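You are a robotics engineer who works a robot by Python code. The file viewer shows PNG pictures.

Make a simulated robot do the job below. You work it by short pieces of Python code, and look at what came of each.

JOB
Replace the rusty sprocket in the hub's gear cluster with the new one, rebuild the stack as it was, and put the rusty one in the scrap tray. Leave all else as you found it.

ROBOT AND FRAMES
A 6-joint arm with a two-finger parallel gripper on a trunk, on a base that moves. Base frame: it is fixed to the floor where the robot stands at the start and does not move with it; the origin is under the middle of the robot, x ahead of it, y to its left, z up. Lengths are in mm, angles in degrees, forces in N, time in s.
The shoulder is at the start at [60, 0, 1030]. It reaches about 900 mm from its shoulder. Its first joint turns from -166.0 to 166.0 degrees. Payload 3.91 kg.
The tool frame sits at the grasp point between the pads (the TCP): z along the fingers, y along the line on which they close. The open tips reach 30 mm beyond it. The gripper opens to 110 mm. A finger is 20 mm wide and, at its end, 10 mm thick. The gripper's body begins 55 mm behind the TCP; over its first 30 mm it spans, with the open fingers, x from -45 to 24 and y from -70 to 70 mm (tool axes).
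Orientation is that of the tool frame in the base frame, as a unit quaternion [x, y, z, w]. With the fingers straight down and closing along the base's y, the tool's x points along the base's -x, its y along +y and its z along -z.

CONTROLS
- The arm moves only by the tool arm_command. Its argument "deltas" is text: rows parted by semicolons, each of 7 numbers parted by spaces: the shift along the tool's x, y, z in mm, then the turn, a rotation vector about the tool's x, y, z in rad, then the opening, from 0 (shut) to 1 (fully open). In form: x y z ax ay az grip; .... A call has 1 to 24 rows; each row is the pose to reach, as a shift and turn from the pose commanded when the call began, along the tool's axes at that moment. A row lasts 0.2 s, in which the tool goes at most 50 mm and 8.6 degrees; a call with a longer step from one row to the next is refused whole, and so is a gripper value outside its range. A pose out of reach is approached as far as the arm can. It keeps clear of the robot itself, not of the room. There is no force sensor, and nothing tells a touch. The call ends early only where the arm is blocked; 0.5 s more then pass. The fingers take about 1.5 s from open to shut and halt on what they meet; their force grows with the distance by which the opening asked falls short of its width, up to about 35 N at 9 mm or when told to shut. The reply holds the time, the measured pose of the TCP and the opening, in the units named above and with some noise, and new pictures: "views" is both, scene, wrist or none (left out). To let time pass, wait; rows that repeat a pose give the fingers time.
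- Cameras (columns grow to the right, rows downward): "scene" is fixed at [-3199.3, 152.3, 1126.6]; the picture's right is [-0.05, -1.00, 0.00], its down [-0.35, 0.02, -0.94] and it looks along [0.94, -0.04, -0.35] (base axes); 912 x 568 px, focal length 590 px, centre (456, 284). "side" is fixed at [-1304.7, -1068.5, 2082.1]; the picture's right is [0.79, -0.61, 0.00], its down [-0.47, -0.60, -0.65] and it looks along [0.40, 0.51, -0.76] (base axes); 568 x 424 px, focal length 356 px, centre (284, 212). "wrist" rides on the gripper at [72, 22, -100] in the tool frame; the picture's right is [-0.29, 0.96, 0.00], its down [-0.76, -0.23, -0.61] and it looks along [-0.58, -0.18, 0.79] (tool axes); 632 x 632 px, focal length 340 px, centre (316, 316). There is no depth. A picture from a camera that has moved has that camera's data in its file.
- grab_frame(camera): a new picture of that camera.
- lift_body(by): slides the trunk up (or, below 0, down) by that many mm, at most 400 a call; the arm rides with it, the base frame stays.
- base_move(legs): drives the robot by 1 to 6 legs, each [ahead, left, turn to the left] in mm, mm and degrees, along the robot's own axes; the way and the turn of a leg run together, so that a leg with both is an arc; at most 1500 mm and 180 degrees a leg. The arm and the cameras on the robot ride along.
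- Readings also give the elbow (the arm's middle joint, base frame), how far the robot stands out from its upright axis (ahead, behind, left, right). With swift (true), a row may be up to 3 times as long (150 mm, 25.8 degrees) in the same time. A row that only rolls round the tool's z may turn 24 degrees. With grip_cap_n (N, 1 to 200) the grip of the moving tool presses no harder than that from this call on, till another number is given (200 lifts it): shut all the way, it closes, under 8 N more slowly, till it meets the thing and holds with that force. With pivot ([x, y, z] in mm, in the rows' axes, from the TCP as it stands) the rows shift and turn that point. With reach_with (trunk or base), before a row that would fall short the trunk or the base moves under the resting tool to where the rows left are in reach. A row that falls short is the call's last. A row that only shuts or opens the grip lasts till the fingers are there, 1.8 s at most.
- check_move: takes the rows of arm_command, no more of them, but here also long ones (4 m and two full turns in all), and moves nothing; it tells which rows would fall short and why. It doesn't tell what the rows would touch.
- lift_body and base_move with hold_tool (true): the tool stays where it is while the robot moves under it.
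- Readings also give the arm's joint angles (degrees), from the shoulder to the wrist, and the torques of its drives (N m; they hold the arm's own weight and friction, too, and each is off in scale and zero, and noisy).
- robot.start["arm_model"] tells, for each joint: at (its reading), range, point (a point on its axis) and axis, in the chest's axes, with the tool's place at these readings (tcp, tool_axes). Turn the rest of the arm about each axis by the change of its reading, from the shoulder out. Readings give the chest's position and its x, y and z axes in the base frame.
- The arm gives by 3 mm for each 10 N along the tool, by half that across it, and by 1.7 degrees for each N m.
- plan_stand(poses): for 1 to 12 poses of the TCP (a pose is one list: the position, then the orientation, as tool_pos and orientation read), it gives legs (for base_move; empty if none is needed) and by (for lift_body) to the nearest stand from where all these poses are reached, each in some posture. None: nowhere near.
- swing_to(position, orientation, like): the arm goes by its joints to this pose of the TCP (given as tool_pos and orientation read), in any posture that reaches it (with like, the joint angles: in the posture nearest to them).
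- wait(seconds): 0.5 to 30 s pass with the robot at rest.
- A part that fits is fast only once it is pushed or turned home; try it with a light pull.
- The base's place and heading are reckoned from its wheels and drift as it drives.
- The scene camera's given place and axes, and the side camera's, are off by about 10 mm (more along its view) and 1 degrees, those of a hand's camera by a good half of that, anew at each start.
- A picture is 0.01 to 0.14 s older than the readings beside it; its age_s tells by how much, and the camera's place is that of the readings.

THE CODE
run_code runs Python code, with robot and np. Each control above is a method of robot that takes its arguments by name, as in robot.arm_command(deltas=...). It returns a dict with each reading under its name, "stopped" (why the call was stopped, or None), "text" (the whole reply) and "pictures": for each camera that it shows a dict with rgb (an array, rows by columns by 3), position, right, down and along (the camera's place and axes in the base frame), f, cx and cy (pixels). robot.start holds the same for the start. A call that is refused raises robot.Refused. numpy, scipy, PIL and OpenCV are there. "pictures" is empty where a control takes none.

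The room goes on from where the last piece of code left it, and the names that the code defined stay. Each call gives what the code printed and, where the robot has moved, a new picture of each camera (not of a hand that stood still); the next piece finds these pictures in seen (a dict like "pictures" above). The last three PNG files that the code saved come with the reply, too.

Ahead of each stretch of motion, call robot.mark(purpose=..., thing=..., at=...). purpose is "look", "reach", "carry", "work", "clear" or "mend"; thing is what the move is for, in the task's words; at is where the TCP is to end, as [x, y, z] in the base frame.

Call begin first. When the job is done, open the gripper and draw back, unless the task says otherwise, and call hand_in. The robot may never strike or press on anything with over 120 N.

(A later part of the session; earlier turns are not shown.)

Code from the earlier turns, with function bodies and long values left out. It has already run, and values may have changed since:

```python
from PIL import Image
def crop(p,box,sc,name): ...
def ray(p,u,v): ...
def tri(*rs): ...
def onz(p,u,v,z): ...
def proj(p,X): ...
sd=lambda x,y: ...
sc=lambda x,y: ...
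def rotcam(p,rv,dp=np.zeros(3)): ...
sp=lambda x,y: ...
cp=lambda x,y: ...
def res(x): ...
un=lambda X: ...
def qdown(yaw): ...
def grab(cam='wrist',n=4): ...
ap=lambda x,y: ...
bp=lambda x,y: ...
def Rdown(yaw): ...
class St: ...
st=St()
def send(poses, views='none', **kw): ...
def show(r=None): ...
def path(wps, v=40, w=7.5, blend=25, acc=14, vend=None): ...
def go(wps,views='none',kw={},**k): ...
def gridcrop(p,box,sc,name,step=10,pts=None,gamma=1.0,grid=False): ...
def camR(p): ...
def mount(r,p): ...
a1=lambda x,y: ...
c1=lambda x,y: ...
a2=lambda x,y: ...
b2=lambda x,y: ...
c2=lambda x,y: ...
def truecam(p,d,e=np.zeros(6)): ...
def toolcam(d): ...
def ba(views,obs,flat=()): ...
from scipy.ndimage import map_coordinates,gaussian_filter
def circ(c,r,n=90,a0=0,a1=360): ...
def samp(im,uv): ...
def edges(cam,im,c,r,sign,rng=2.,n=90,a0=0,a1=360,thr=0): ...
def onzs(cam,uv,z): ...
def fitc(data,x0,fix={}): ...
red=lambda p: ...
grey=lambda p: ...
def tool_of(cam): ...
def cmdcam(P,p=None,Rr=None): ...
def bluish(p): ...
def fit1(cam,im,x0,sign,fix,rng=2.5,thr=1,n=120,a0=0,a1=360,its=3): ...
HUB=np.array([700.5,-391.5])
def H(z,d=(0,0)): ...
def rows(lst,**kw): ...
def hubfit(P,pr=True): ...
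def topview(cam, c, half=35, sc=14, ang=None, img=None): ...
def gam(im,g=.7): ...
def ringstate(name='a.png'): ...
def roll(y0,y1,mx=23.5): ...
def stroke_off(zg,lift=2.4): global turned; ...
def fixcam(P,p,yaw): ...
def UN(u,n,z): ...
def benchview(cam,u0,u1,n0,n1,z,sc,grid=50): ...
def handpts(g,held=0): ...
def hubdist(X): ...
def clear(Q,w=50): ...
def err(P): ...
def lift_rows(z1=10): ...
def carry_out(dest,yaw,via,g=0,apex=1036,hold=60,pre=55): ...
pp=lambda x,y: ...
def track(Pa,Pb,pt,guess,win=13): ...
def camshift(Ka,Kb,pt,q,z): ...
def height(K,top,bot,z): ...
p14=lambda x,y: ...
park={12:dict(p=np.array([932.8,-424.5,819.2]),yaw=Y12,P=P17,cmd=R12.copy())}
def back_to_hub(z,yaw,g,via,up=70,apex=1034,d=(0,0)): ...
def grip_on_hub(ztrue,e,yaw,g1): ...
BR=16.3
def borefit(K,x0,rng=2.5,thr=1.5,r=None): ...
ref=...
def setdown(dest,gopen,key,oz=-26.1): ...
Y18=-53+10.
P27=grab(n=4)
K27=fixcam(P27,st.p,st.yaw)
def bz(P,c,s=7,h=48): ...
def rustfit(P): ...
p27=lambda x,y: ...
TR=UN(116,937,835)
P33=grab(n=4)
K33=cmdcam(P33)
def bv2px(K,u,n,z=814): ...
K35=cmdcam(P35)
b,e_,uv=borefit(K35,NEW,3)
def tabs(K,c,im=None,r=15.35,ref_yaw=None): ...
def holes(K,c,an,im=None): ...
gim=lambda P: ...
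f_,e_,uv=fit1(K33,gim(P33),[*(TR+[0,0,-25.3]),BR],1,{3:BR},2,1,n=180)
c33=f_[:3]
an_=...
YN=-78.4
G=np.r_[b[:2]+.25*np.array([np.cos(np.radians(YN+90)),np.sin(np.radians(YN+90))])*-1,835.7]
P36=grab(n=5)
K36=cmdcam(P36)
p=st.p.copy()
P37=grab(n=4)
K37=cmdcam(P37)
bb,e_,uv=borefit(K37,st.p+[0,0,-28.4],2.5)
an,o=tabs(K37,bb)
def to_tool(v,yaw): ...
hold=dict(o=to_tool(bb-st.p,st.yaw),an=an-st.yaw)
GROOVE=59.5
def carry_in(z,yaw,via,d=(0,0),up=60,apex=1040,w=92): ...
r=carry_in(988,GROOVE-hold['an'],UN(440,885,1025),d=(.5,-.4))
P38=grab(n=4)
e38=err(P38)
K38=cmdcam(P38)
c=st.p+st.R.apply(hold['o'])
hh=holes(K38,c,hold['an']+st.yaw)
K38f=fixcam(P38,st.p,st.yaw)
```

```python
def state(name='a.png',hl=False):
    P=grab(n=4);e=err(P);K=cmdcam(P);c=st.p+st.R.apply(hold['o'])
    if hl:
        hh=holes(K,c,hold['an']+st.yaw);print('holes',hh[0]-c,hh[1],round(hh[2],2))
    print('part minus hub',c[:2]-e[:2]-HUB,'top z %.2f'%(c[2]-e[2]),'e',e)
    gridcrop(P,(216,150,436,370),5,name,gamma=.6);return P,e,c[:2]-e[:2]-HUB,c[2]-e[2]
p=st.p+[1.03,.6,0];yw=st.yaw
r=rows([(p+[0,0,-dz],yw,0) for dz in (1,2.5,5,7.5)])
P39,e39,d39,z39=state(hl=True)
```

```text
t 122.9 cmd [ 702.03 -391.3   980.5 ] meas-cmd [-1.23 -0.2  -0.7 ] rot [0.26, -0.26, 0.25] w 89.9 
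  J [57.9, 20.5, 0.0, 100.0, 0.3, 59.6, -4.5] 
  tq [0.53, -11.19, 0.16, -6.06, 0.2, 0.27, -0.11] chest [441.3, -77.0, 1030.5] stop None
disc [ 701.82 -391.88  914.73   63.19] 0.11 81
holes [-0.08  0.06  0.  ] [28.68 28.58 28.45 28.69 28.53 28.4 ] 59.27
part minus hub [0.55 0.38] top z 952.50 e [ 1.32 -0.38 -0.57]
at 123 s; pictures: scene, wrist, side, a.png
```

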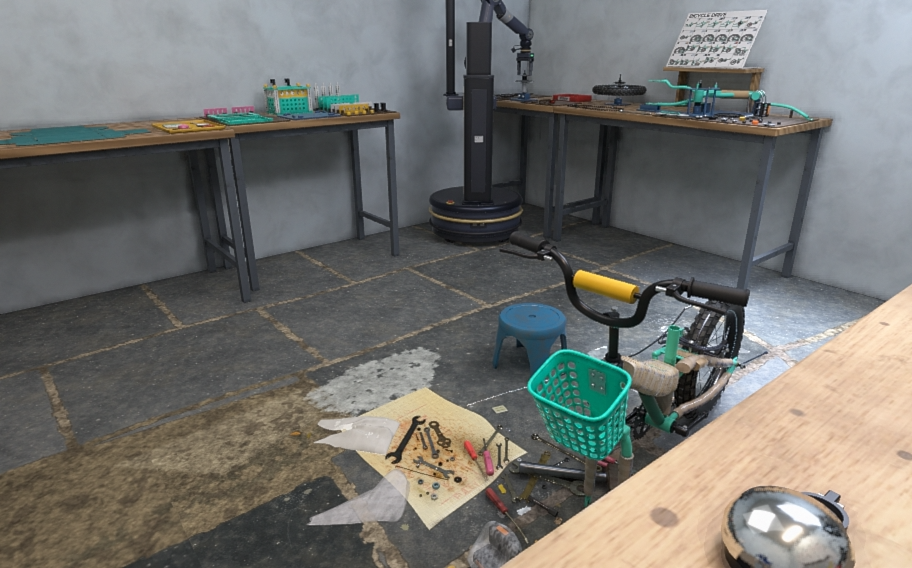

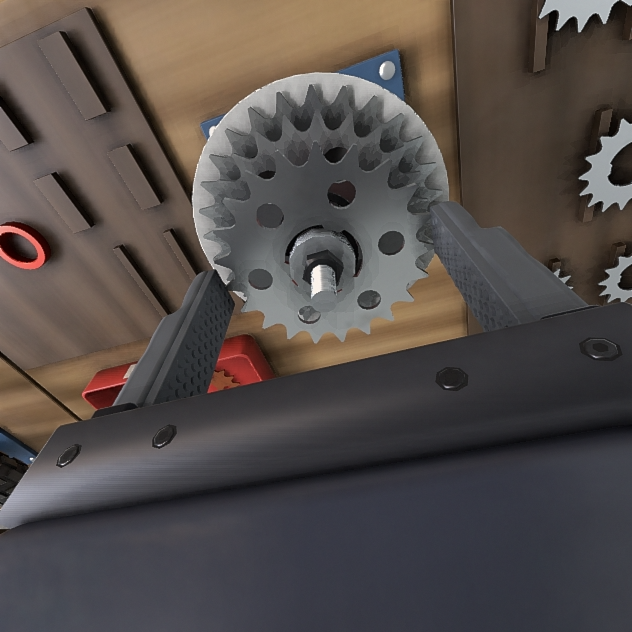

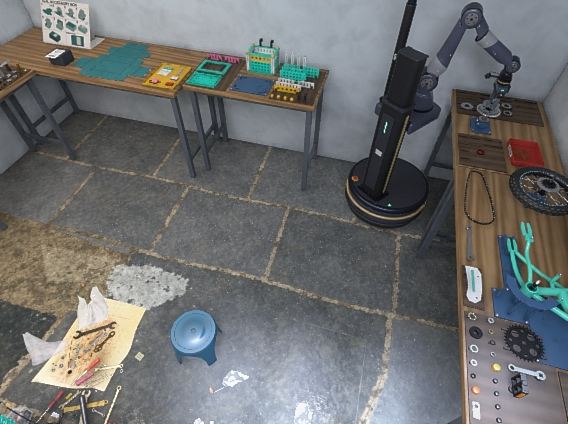

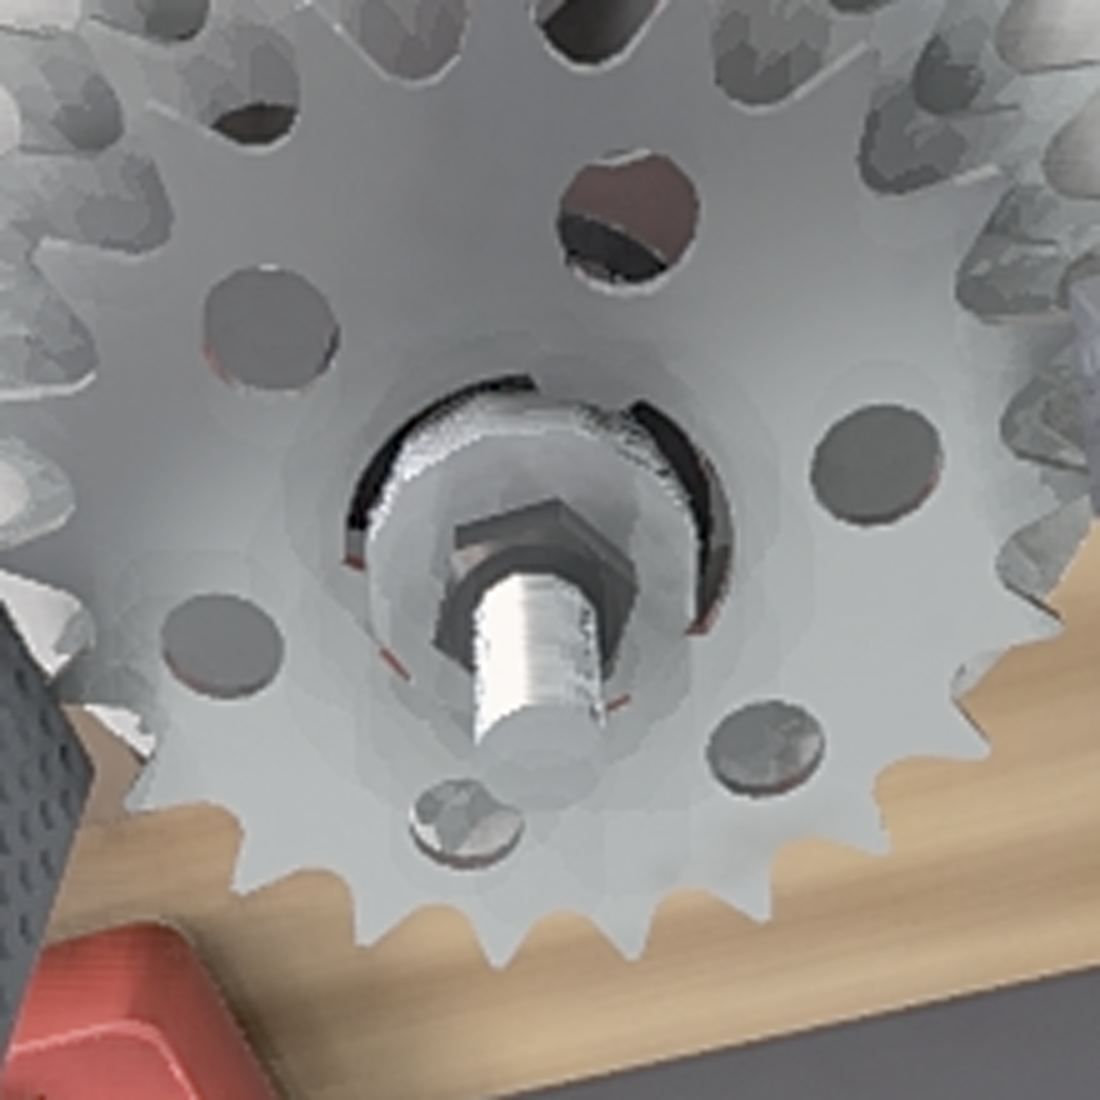

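```python
p=st.p+[-.4,-.28,0]
r=rows([(p+[0,0,-dz],yw,0) for dz in (1.5,3.5,5.5,7.5)])
P40,e40,d40,z40=state(hl=True)
```

```text
t 124.0 cmd [ 701.63 -391.58  973.  ] meas-cmd [-0.53 -0.22  0.3 ] rot [0.36, -0.05, 0.25] w 89.8 
  J [57.8, 21.2, 0.0, 100.5, 0.3, 58.5, -4.5] 
  tq [0.36, -11.79, 0.16, -5.55, 0.23, 0.03, -0.1] chest [441.3, -77.0, 1030.5] stop None
disc [ 701.49 -392.06  914.25   63.19] 0.07 91
holes [-0.13  0.15  0.  ] [28.28 28.29 28.43 27.95 28.04 28.47] 59.35
part minus hub [0.47 0.28] top z 945.48 e [ 0.99 -0.56 -1.05]
at 124 s; pictures: scene, wrist, side, a.png
```

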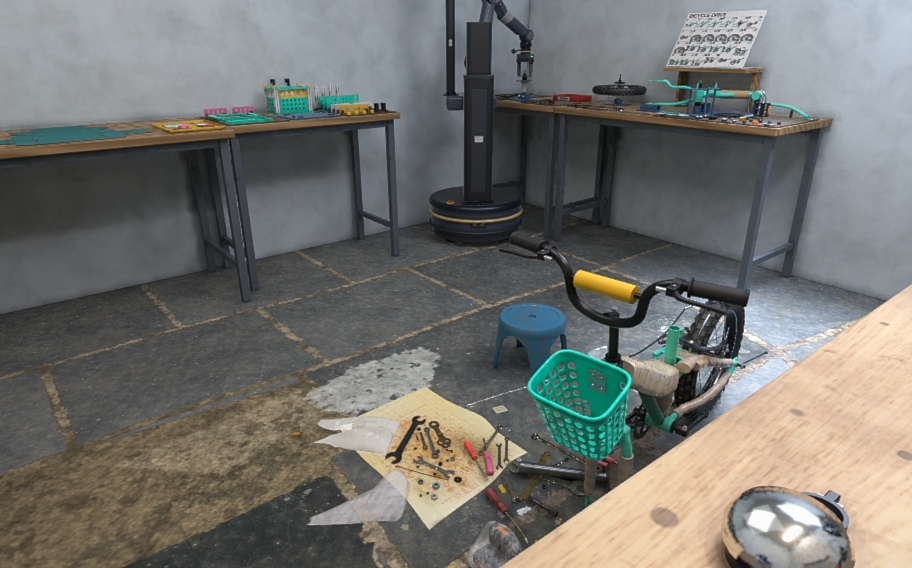

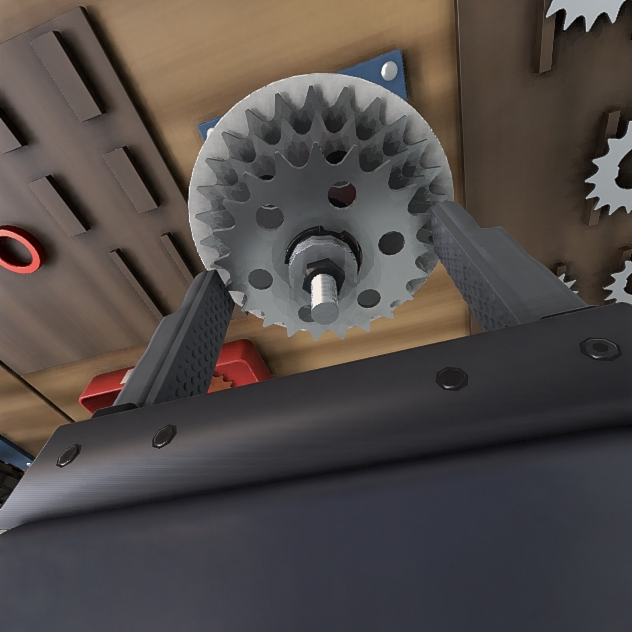

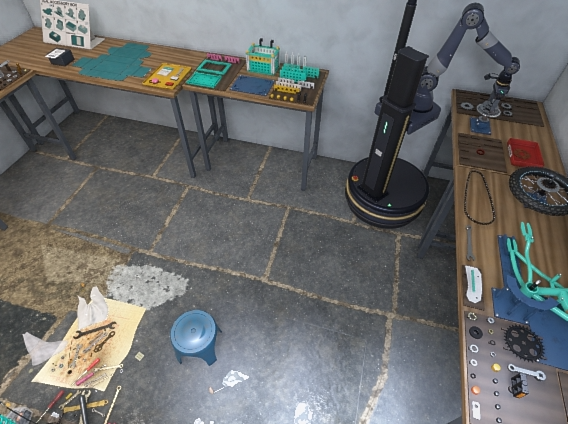

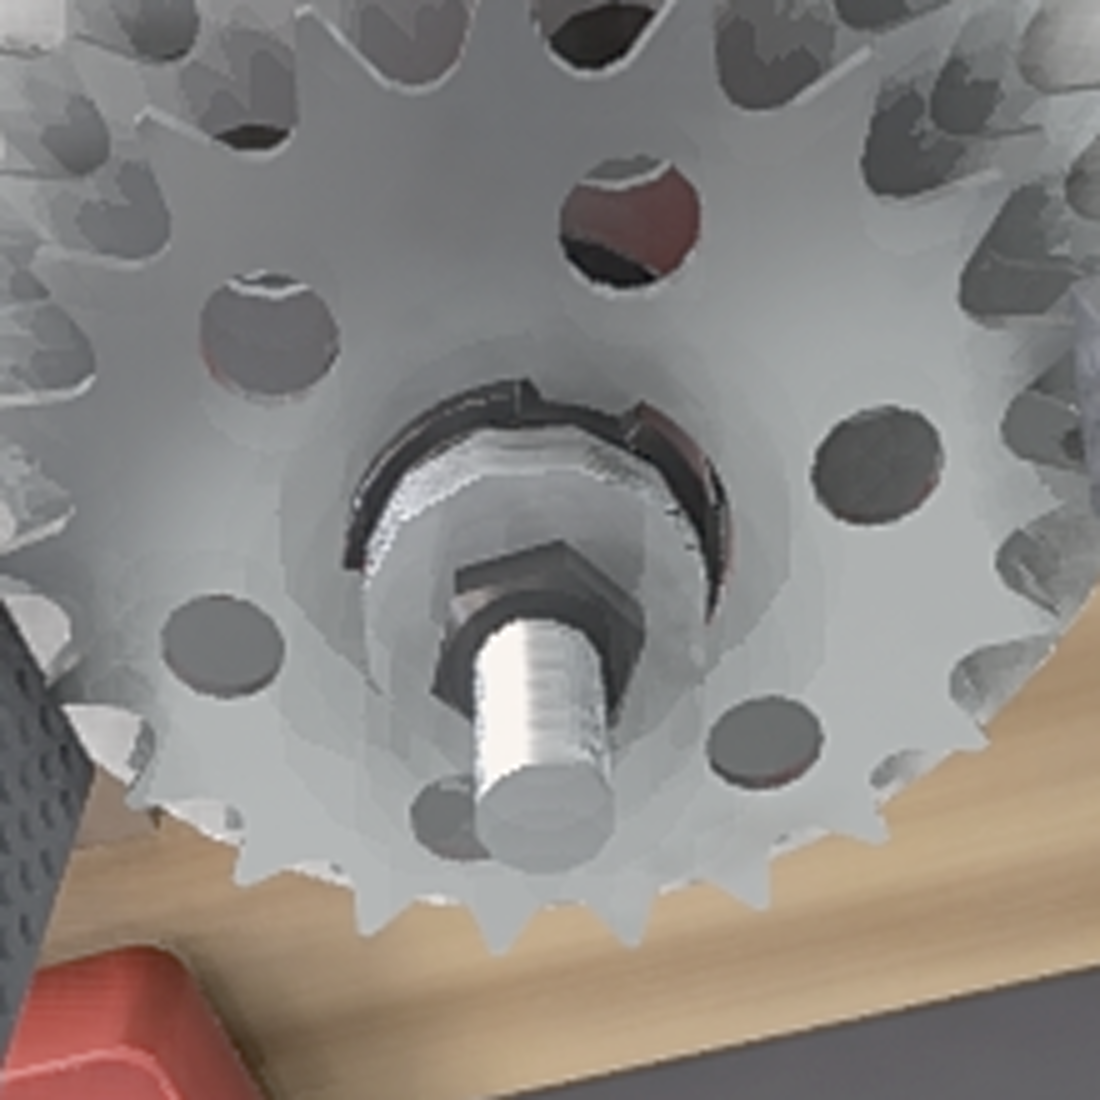

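```python
p=st.p+[-.3,-.2,0]
robot.mark(purpose="carry",thing="new sprocket onto the stack",at=list(p+[0,0,-17.8]))
r=rows([(p+[0,0,-dz],yw,0) for dz in (2.5,6.5,11,15,17.8)])
P41,e41,d41,z41=state(hl=True)
```

```text
t 125.4 cmd [ 701.33 -391.78  955.2 ] meas-cmd [-0.33  0.58  0.5 ] rot [0.41, -0.21, 0.25] w 89.8 
  J [57.9, 23.1, 0.0, 101.7, 0.3, 55.4, -4.6] 
  tq [0.4, -11.5, 0.23, -5.39, 0.16, -0.14, -0.1] chest [441.2, -76.8, 1030.5] stop None
disc [ 701.23 -391.87  913.9    63.19] 0.08 98
holes [-0.12  0.26  0.  ] [28.23 28.31 28.52 28.19 28.42 28.36] 59.39
part minus hub [ 0.43 -0.1 ] top z 928.03 e [ 0.73 -0.37 -1.4 ]
at 125 s; pictures: scene, wrist, side, a.png
```

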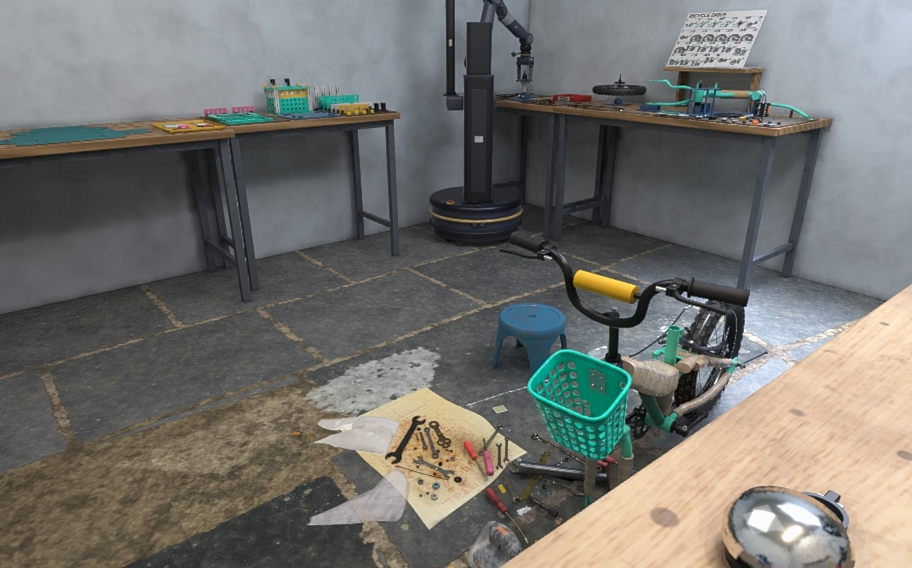

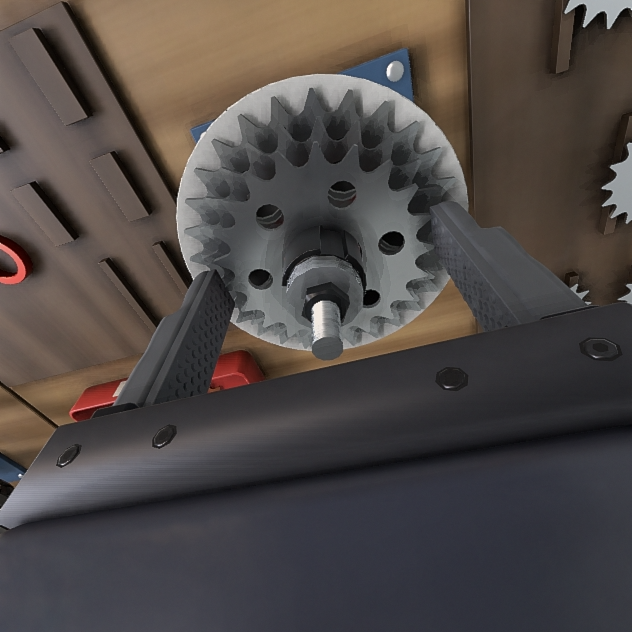

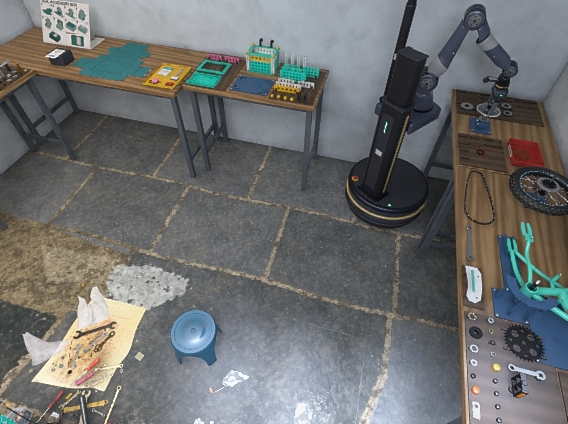

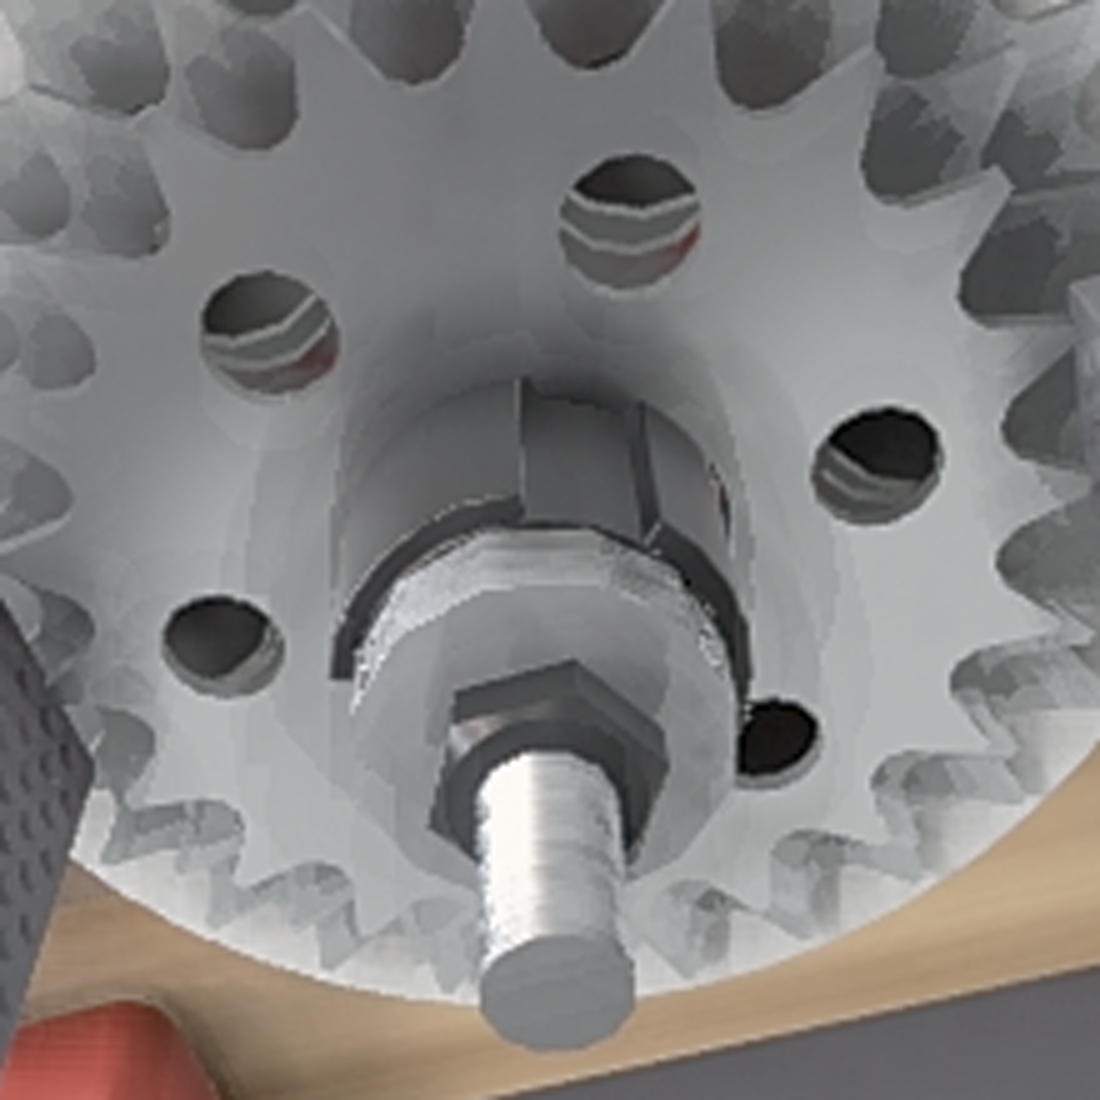

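```python
def hub_to(dest,yaw,g,via,gopen,apex=1030,pre=55):
    p=st.p.copy()
    wp=[(np.r_[p[:2],apex],st.yaw,gopen),(via,(st.yaw+yaw)/2,g),(dest+[0,0,pre],yaw,g),(dest,yaw,g)]
    k=dict(blend=[16,70,30],w=8.3,acc=12)
    Q=path(wp,**k);print(len(Q),'clear',np.min(clear(Q[4:],g),0))
    return go(wp,**k)
robot.mark(purpose="clear",thing="new sprocket",at=list(H(1030)))
r=rows([(st.p+[0,0,-.3],yw,101)])
P42=grab(n=4);K42=fixcam(P42,st.p,st.yaw)
K27v=topview(K27,H(927.8),60,5);Image.fromarray(gam(np.hstack([K27v,topview(K42,H(927.8),60,5)]))).save('c.png')
hh=holes(K42,H(927.8),59.4);print('new seated',hh[0]-H(927.8),hh[1],hh[2]);hh=holes(K27,H(927.8),59.4,red(P27));print('rusty was',hh[0]-H(927.8),hh[1],hh[2])
dest=np.r_[park[18]['p'][:2],843]
robot.mark(purpose="reach",thing="18-tooth sprocket",at=list(dest))
r=hub_to(dest,Y18,89,UN(470,680,1010),101)
P43=grab(n=4);K43=cmdcam(P43)
b,e_,uv=borefit(K43,park[18]['p'],3);an,o=tabs(K43,b);print(un(b),b-st.p,e_,an)
gridcrop(P43,(216,150,436,370),5,'a.png',gamma=.5)
```

```text
t 126.4 cmd [ 701.33 -391.78  954.9 ] meas-cmd [-0.63 -0.52  0.3 ] rot [-0.1, 0.05, 0.3] w 101.0 
  J [57.8, 23.1, 0.0, 101.8, 0.1, 55.0, -4.4] 
  tq [0.3, -11.97, 0.16, -5.18, 0.09, 0.17, -0.08] chest [441.3, -77.0, 1030.5] stop None
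new seated [0.81 0.57 0.  ] [28.03 28.86 29.34 26.62 28.19 27.52] 60.92511118252004
rusty was [0.38 2.03 0.  ] [26.77 28.43 29.68 21.97 28.24 27.  ] 61.827069986959145
13 clear [ 45  11 117]
t 129.4 cmd [ 805.58 -227.66  843.  ] meas-cmd [-1.38  0.26  0.9 ] rot [0.04, 0.11, 0.44] w 89.1 
  J [26.7, 34.5, 0.0, 112.6, -0.1, 33.1, 16.2] 
  tq [-0.02, -13.34, 0.05, -3.22, 0.11, 0.31, -0.07] chest [441.7, -76.6, 1030.5] stop None
[507.08 667.21 813.93] [  1.15   0.76 -29.07] 0.05274402190373095 58.48037410008502
at 129 s; pictures: scene, wrist, side, c.png, a.png
```

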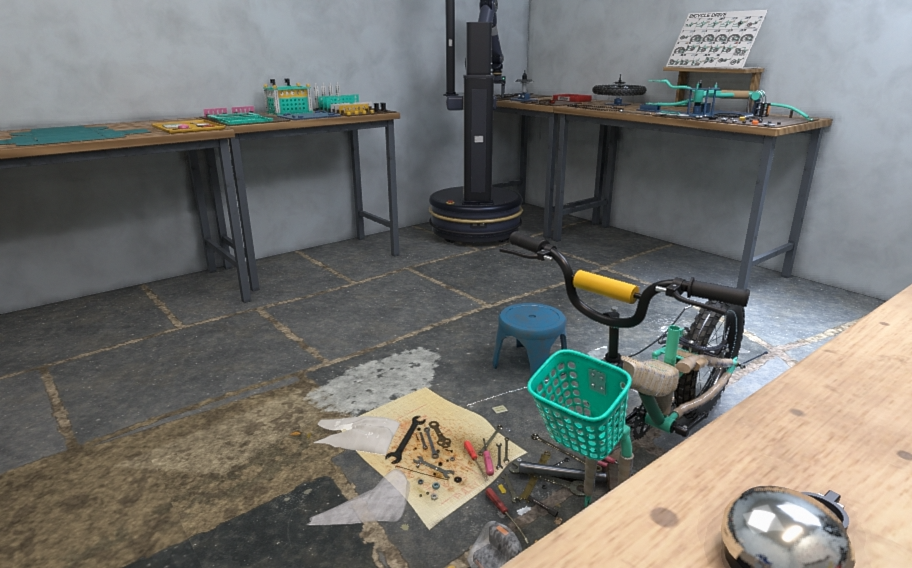

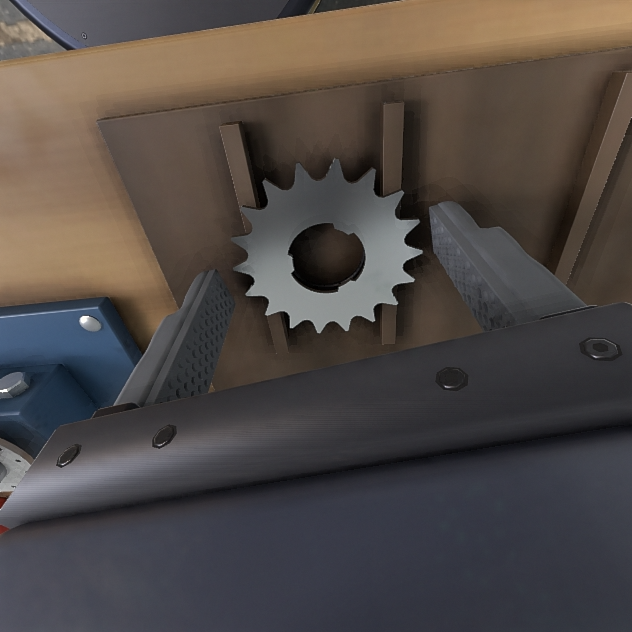

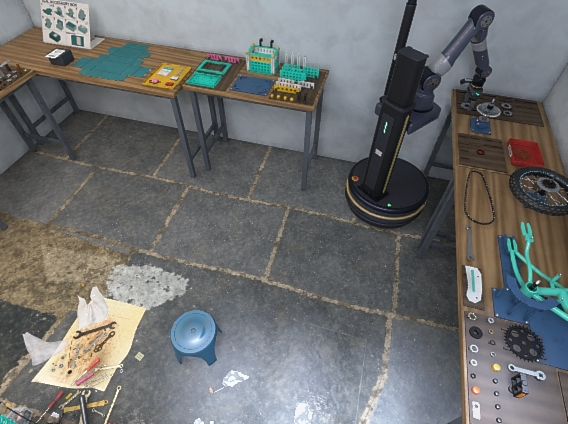

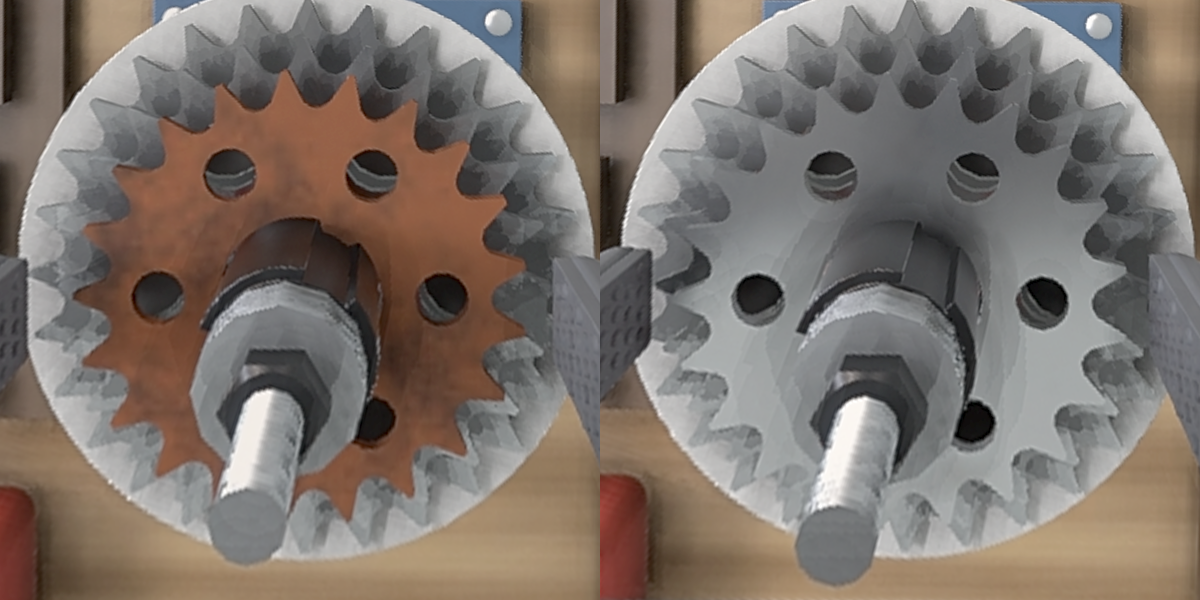

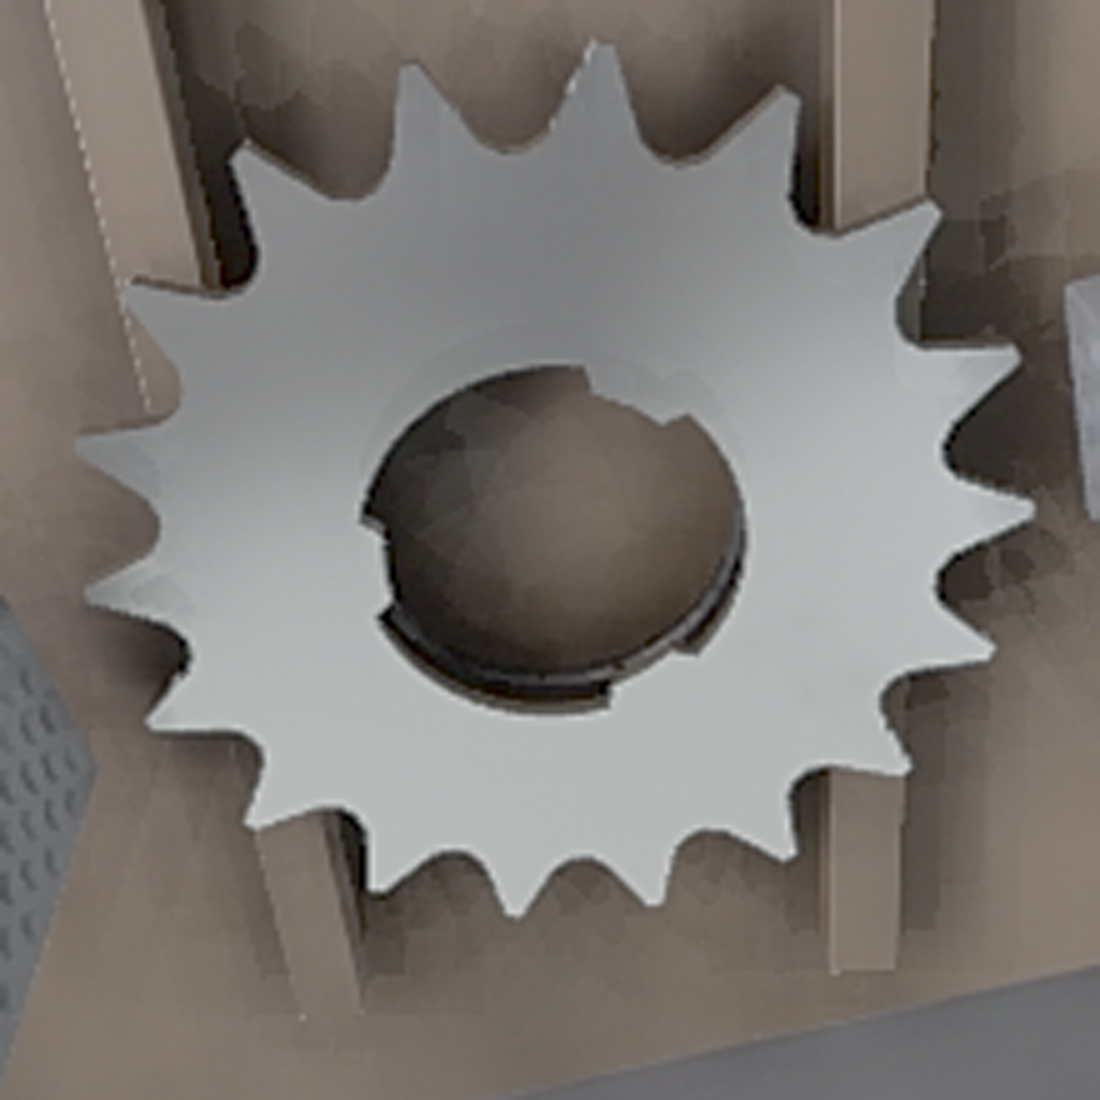

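```python
G=np.r_[b[:2],836.9];YG=-43.3
robot.mark(purpose="reach",thing="18-tooth sprocket",at=list(G))
r=rows([(np.r_[G[:2],839.5],YG,88),(G,YG,87),(G,YG,0)])
assert 74<r['width']<79
robot.mark(purpose="carry",thing="18-tooth sprocket",at=list(G+[0,0,20]))
r=rows([(G+[0,0,dz],YG,0) for dz in (3,10,17,20)])
P44=grab(n=5);K44=cmdcam(P44)
bb,e_,uv=borefit(K44,st.p+[0,0,-23],2.5);an,o=tabs(K44,bb);print('in hand',bb-st.p,e_,an)
gridcrop(P44,(216,150,436,370),5,'a.png',gamma=.45)
```

```text
t 131.0 cmd [ 806.73 -226.91  836.9 ] meas-cmd [ 0.17  0.51 -0.1 ] rot [0.04, 0.11, 0.34] w 76.0 
  J [26.2, 35.7, 0.0, 112.4, -0.2, 31.9, 17.0] 
  tq [0.18, -13.28, 0.12, -2.86, 0.08, 0.18, -0.05] chest [441.7, -76.7, 1030.5] stop None
t 132.1 cmd [ 806.73 -226.91  856.9 ] meas-cmd [-0.53  0.11 -0.9 ] rot [0.04, 0.11, 0.34] w 77.0 
  J [26.3, 32.5, 0.0, 112.1, -0.1, 35.5, 16.9] 
  tq [0.1, -12.68, 0.2, -3.28, 0.13, 0.22, -0.07] chest [441.6, -76.6, 1030.5] stop None
code59:11: RuntimeWarning: invalid value encountered in scalar divide
  idx=np.arange(best+480*k+o_-24,best+480*k+o_+25);w_=np.clip(s_*g[idx%1440],0,None)**3;e_.append((idx*w_).sum()/w_.sum()*.25)
in hand [  0.98  -2.08 -25.75] 0.09969759885454721 nan
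at 133 s; pictures: scene, wrist, side, a.png
```

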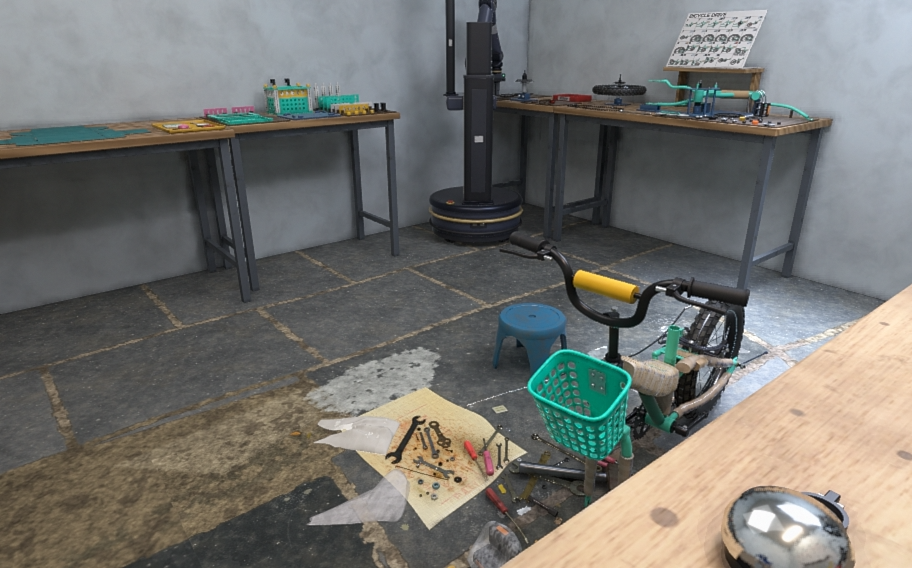

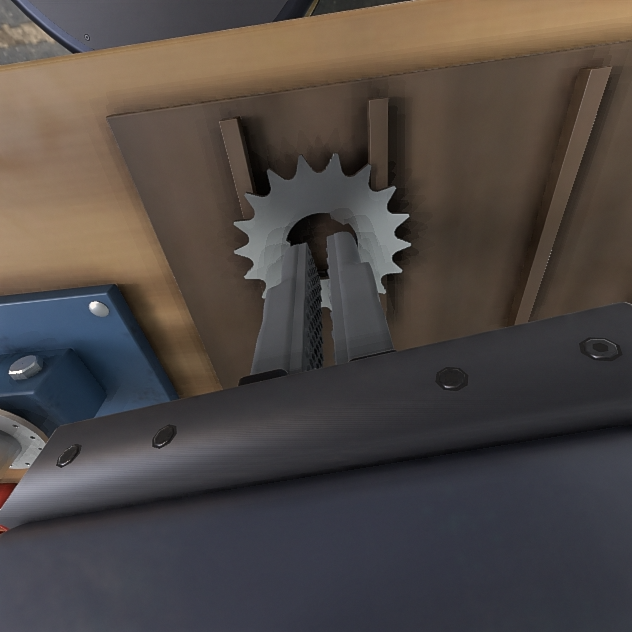

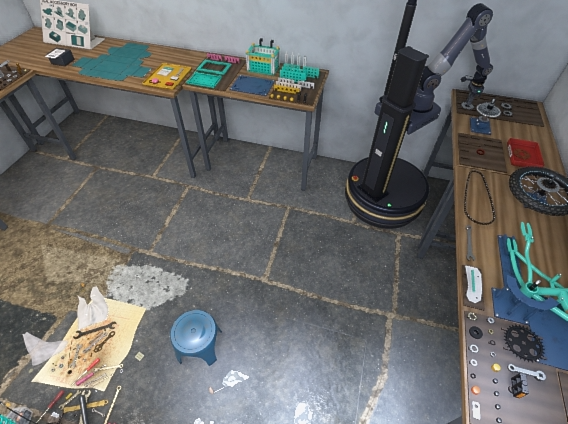

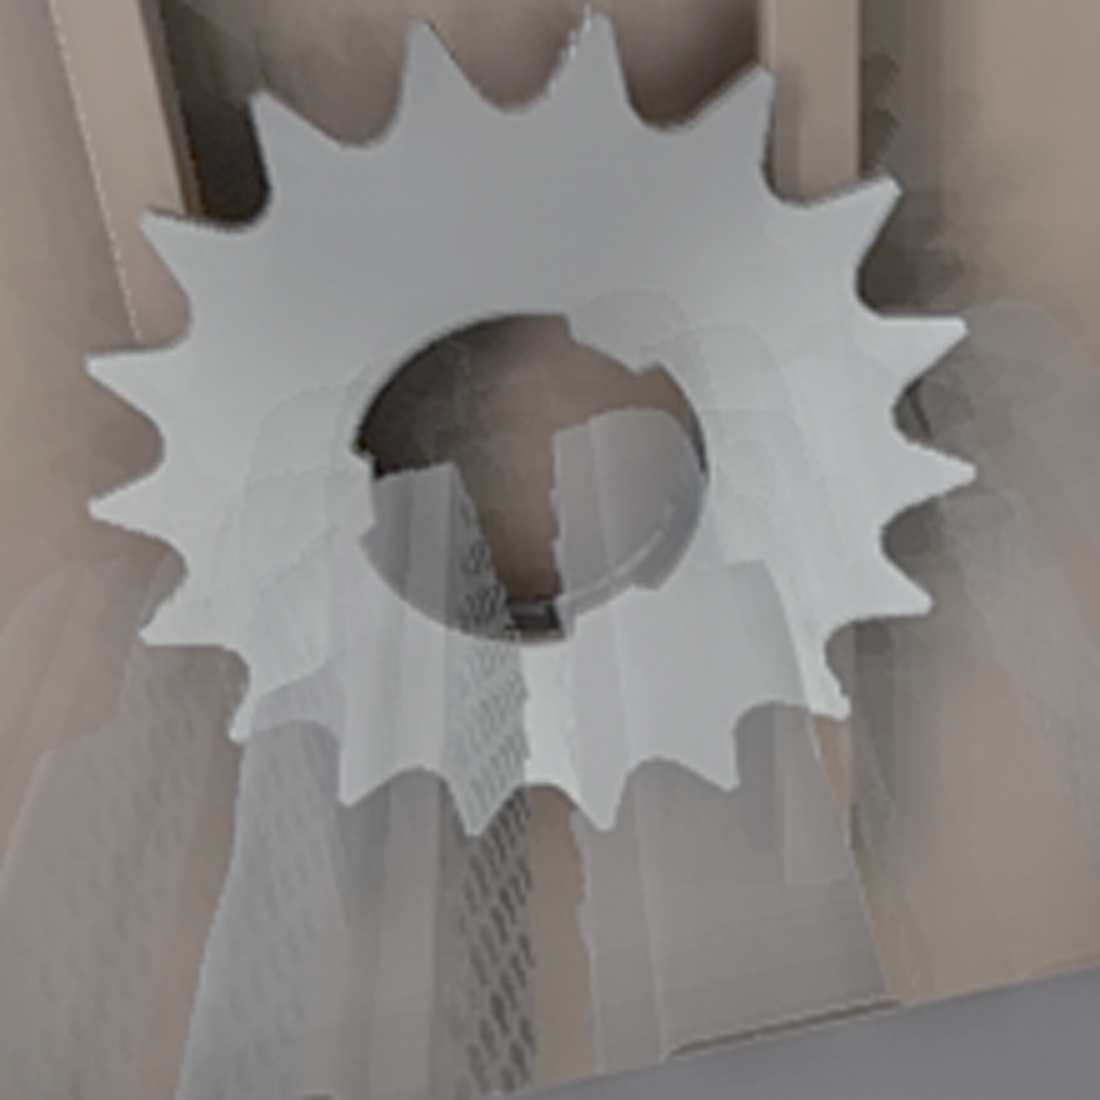

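```python
print(st.log[-2][2]['text']);print(st.r['text'])
P45=grab(n=5);K45=cmdcam(P45)
gridcrop(P45,(216,130,436,350),5,'a.png',gamma=.5)
c0=b.copy()
Image.fromarray(gam(np.hstack([topview(K43,c0,50,6),topview(K45,c0,50,6),topview(K44,c0,50,6)]),.55)).save('b.png')
```

```text
t: 131.0
tool_pos: [806.9, -226.4, 836.8]
orientation: [0.366, 0.93, 0.0, -0.001]
width: 76.0
joint angles: [26.2, 35.7, 0.0, 112.4, -0.2, 31.9, 17.0]
joint torques: [0.18, -13.28, 0.12, -2.86, 0.08, 0.18, -0.05]
elbow: [668.1, -157.8, 1344.0]
joints allow a turn about the tool's z of: [150.0, -190.0]
trunk travel left (down, up): [-470.0, 120.0]
robot x, y, heading: [441.9, -80.1, 0.1]
stands out: [424.0, 296.0, 296.0, 296.0]
chest position: [441.7, -76.7, 1030.5]
chest axes: [[1.0, 0.0018, -0.0005], [-0.0018, 1.0, 0.0], [0.0005, 0.0, 1.0]]
t: 132.1
tool_pos: [806.2, -226.8, 856.0]
orientation: [0.366, 0.93, 0.0, -0.001]
width: 77.0
joint angles: [26.3, 32.5, 0.0, 112.1, -0.1, 35.5, 16.9]
joint torques: [0.1, -12.68, 0.2, -3.28, 0.13, 0.22, -0.07]
elbow: [653.5, -150.1, 1356.0]
joints allow a turn about the tool's z of: [150.0, -190.0]
trunk travel left (down, up): [-470.0, 120.0]
robot x, y, heading: [441.9, -80.1, 0.1]
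stands out: [424.0, 296.0, 296.0, 296.0]
chest position: [441.6, -76.6, 1030.5]
chest axes: [[1.0, 0.0018, -0.0005], [-0.0018, 1.0, -0.0001], [0.0005, 0.0001, 1.0]]
at 133 s; pictures: a.png, b.png
```

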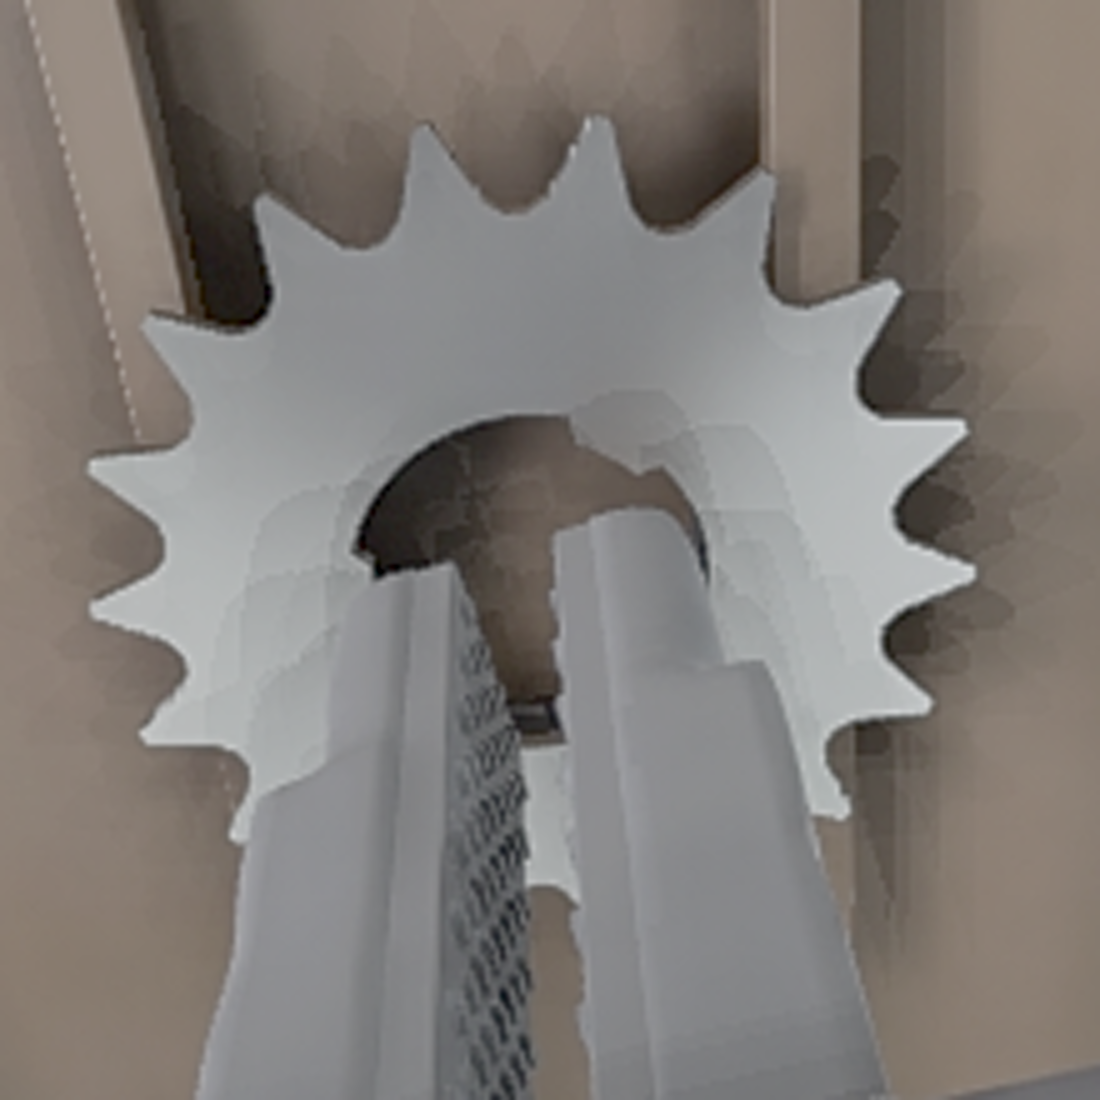

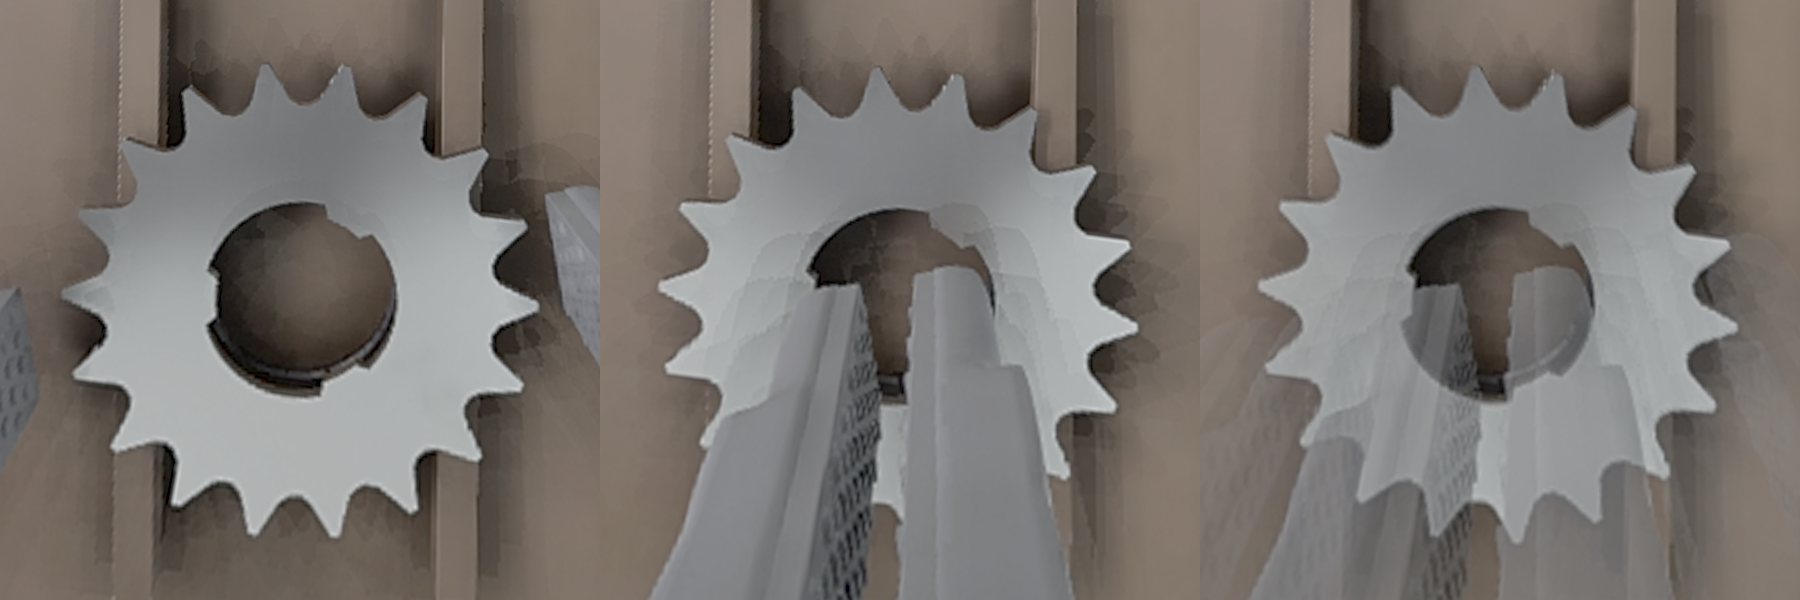

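```python
robot.mark(purpose="mend",thing="18-tooth sprocket that slipped back onto its rails",at=[806,-227,840])
p=np.r_[st.p[:2]+[-.3,-.8],850]
r=rows([(st.p+[0,0,-2],YG-2,45),(st.p+[0,0,-5],YG-4,89),(p,YG-4,89),(p,YG-4,89)])
P46=grab(n=4);K46=cmdcam(P46)
b,e_,uv=borefit(K46,c0,3);an,o=tabs(K46,b);print(un(b),b-st.p,e_,an)
gridcrop(P46,(216,140,436,360),5,'a.png',gamma=.5)
```

```text
t 134.3 cmd [ 806.43 -227.71  850.  ] meas-cmd [-2.03  0.01 -0.1 ] rot [-0.09, -0.21, 0.38] w 89.0 
  J [26.5, 33.5, 0.0, 112.5, 0.0, 33.7, 20.6] 
  tq [0.22, -12.76, 0.06, -3.34, 0.14, 0.17, -0.09] chest [441.7, -76.6, 1030.5] stop None
[506.86 668.08 815.02] [  0.64  -0.03 -34.98] 0.051325820769591246 55.33078359495303
at 134 s; pictures: scene, wrist, side, a.png
```

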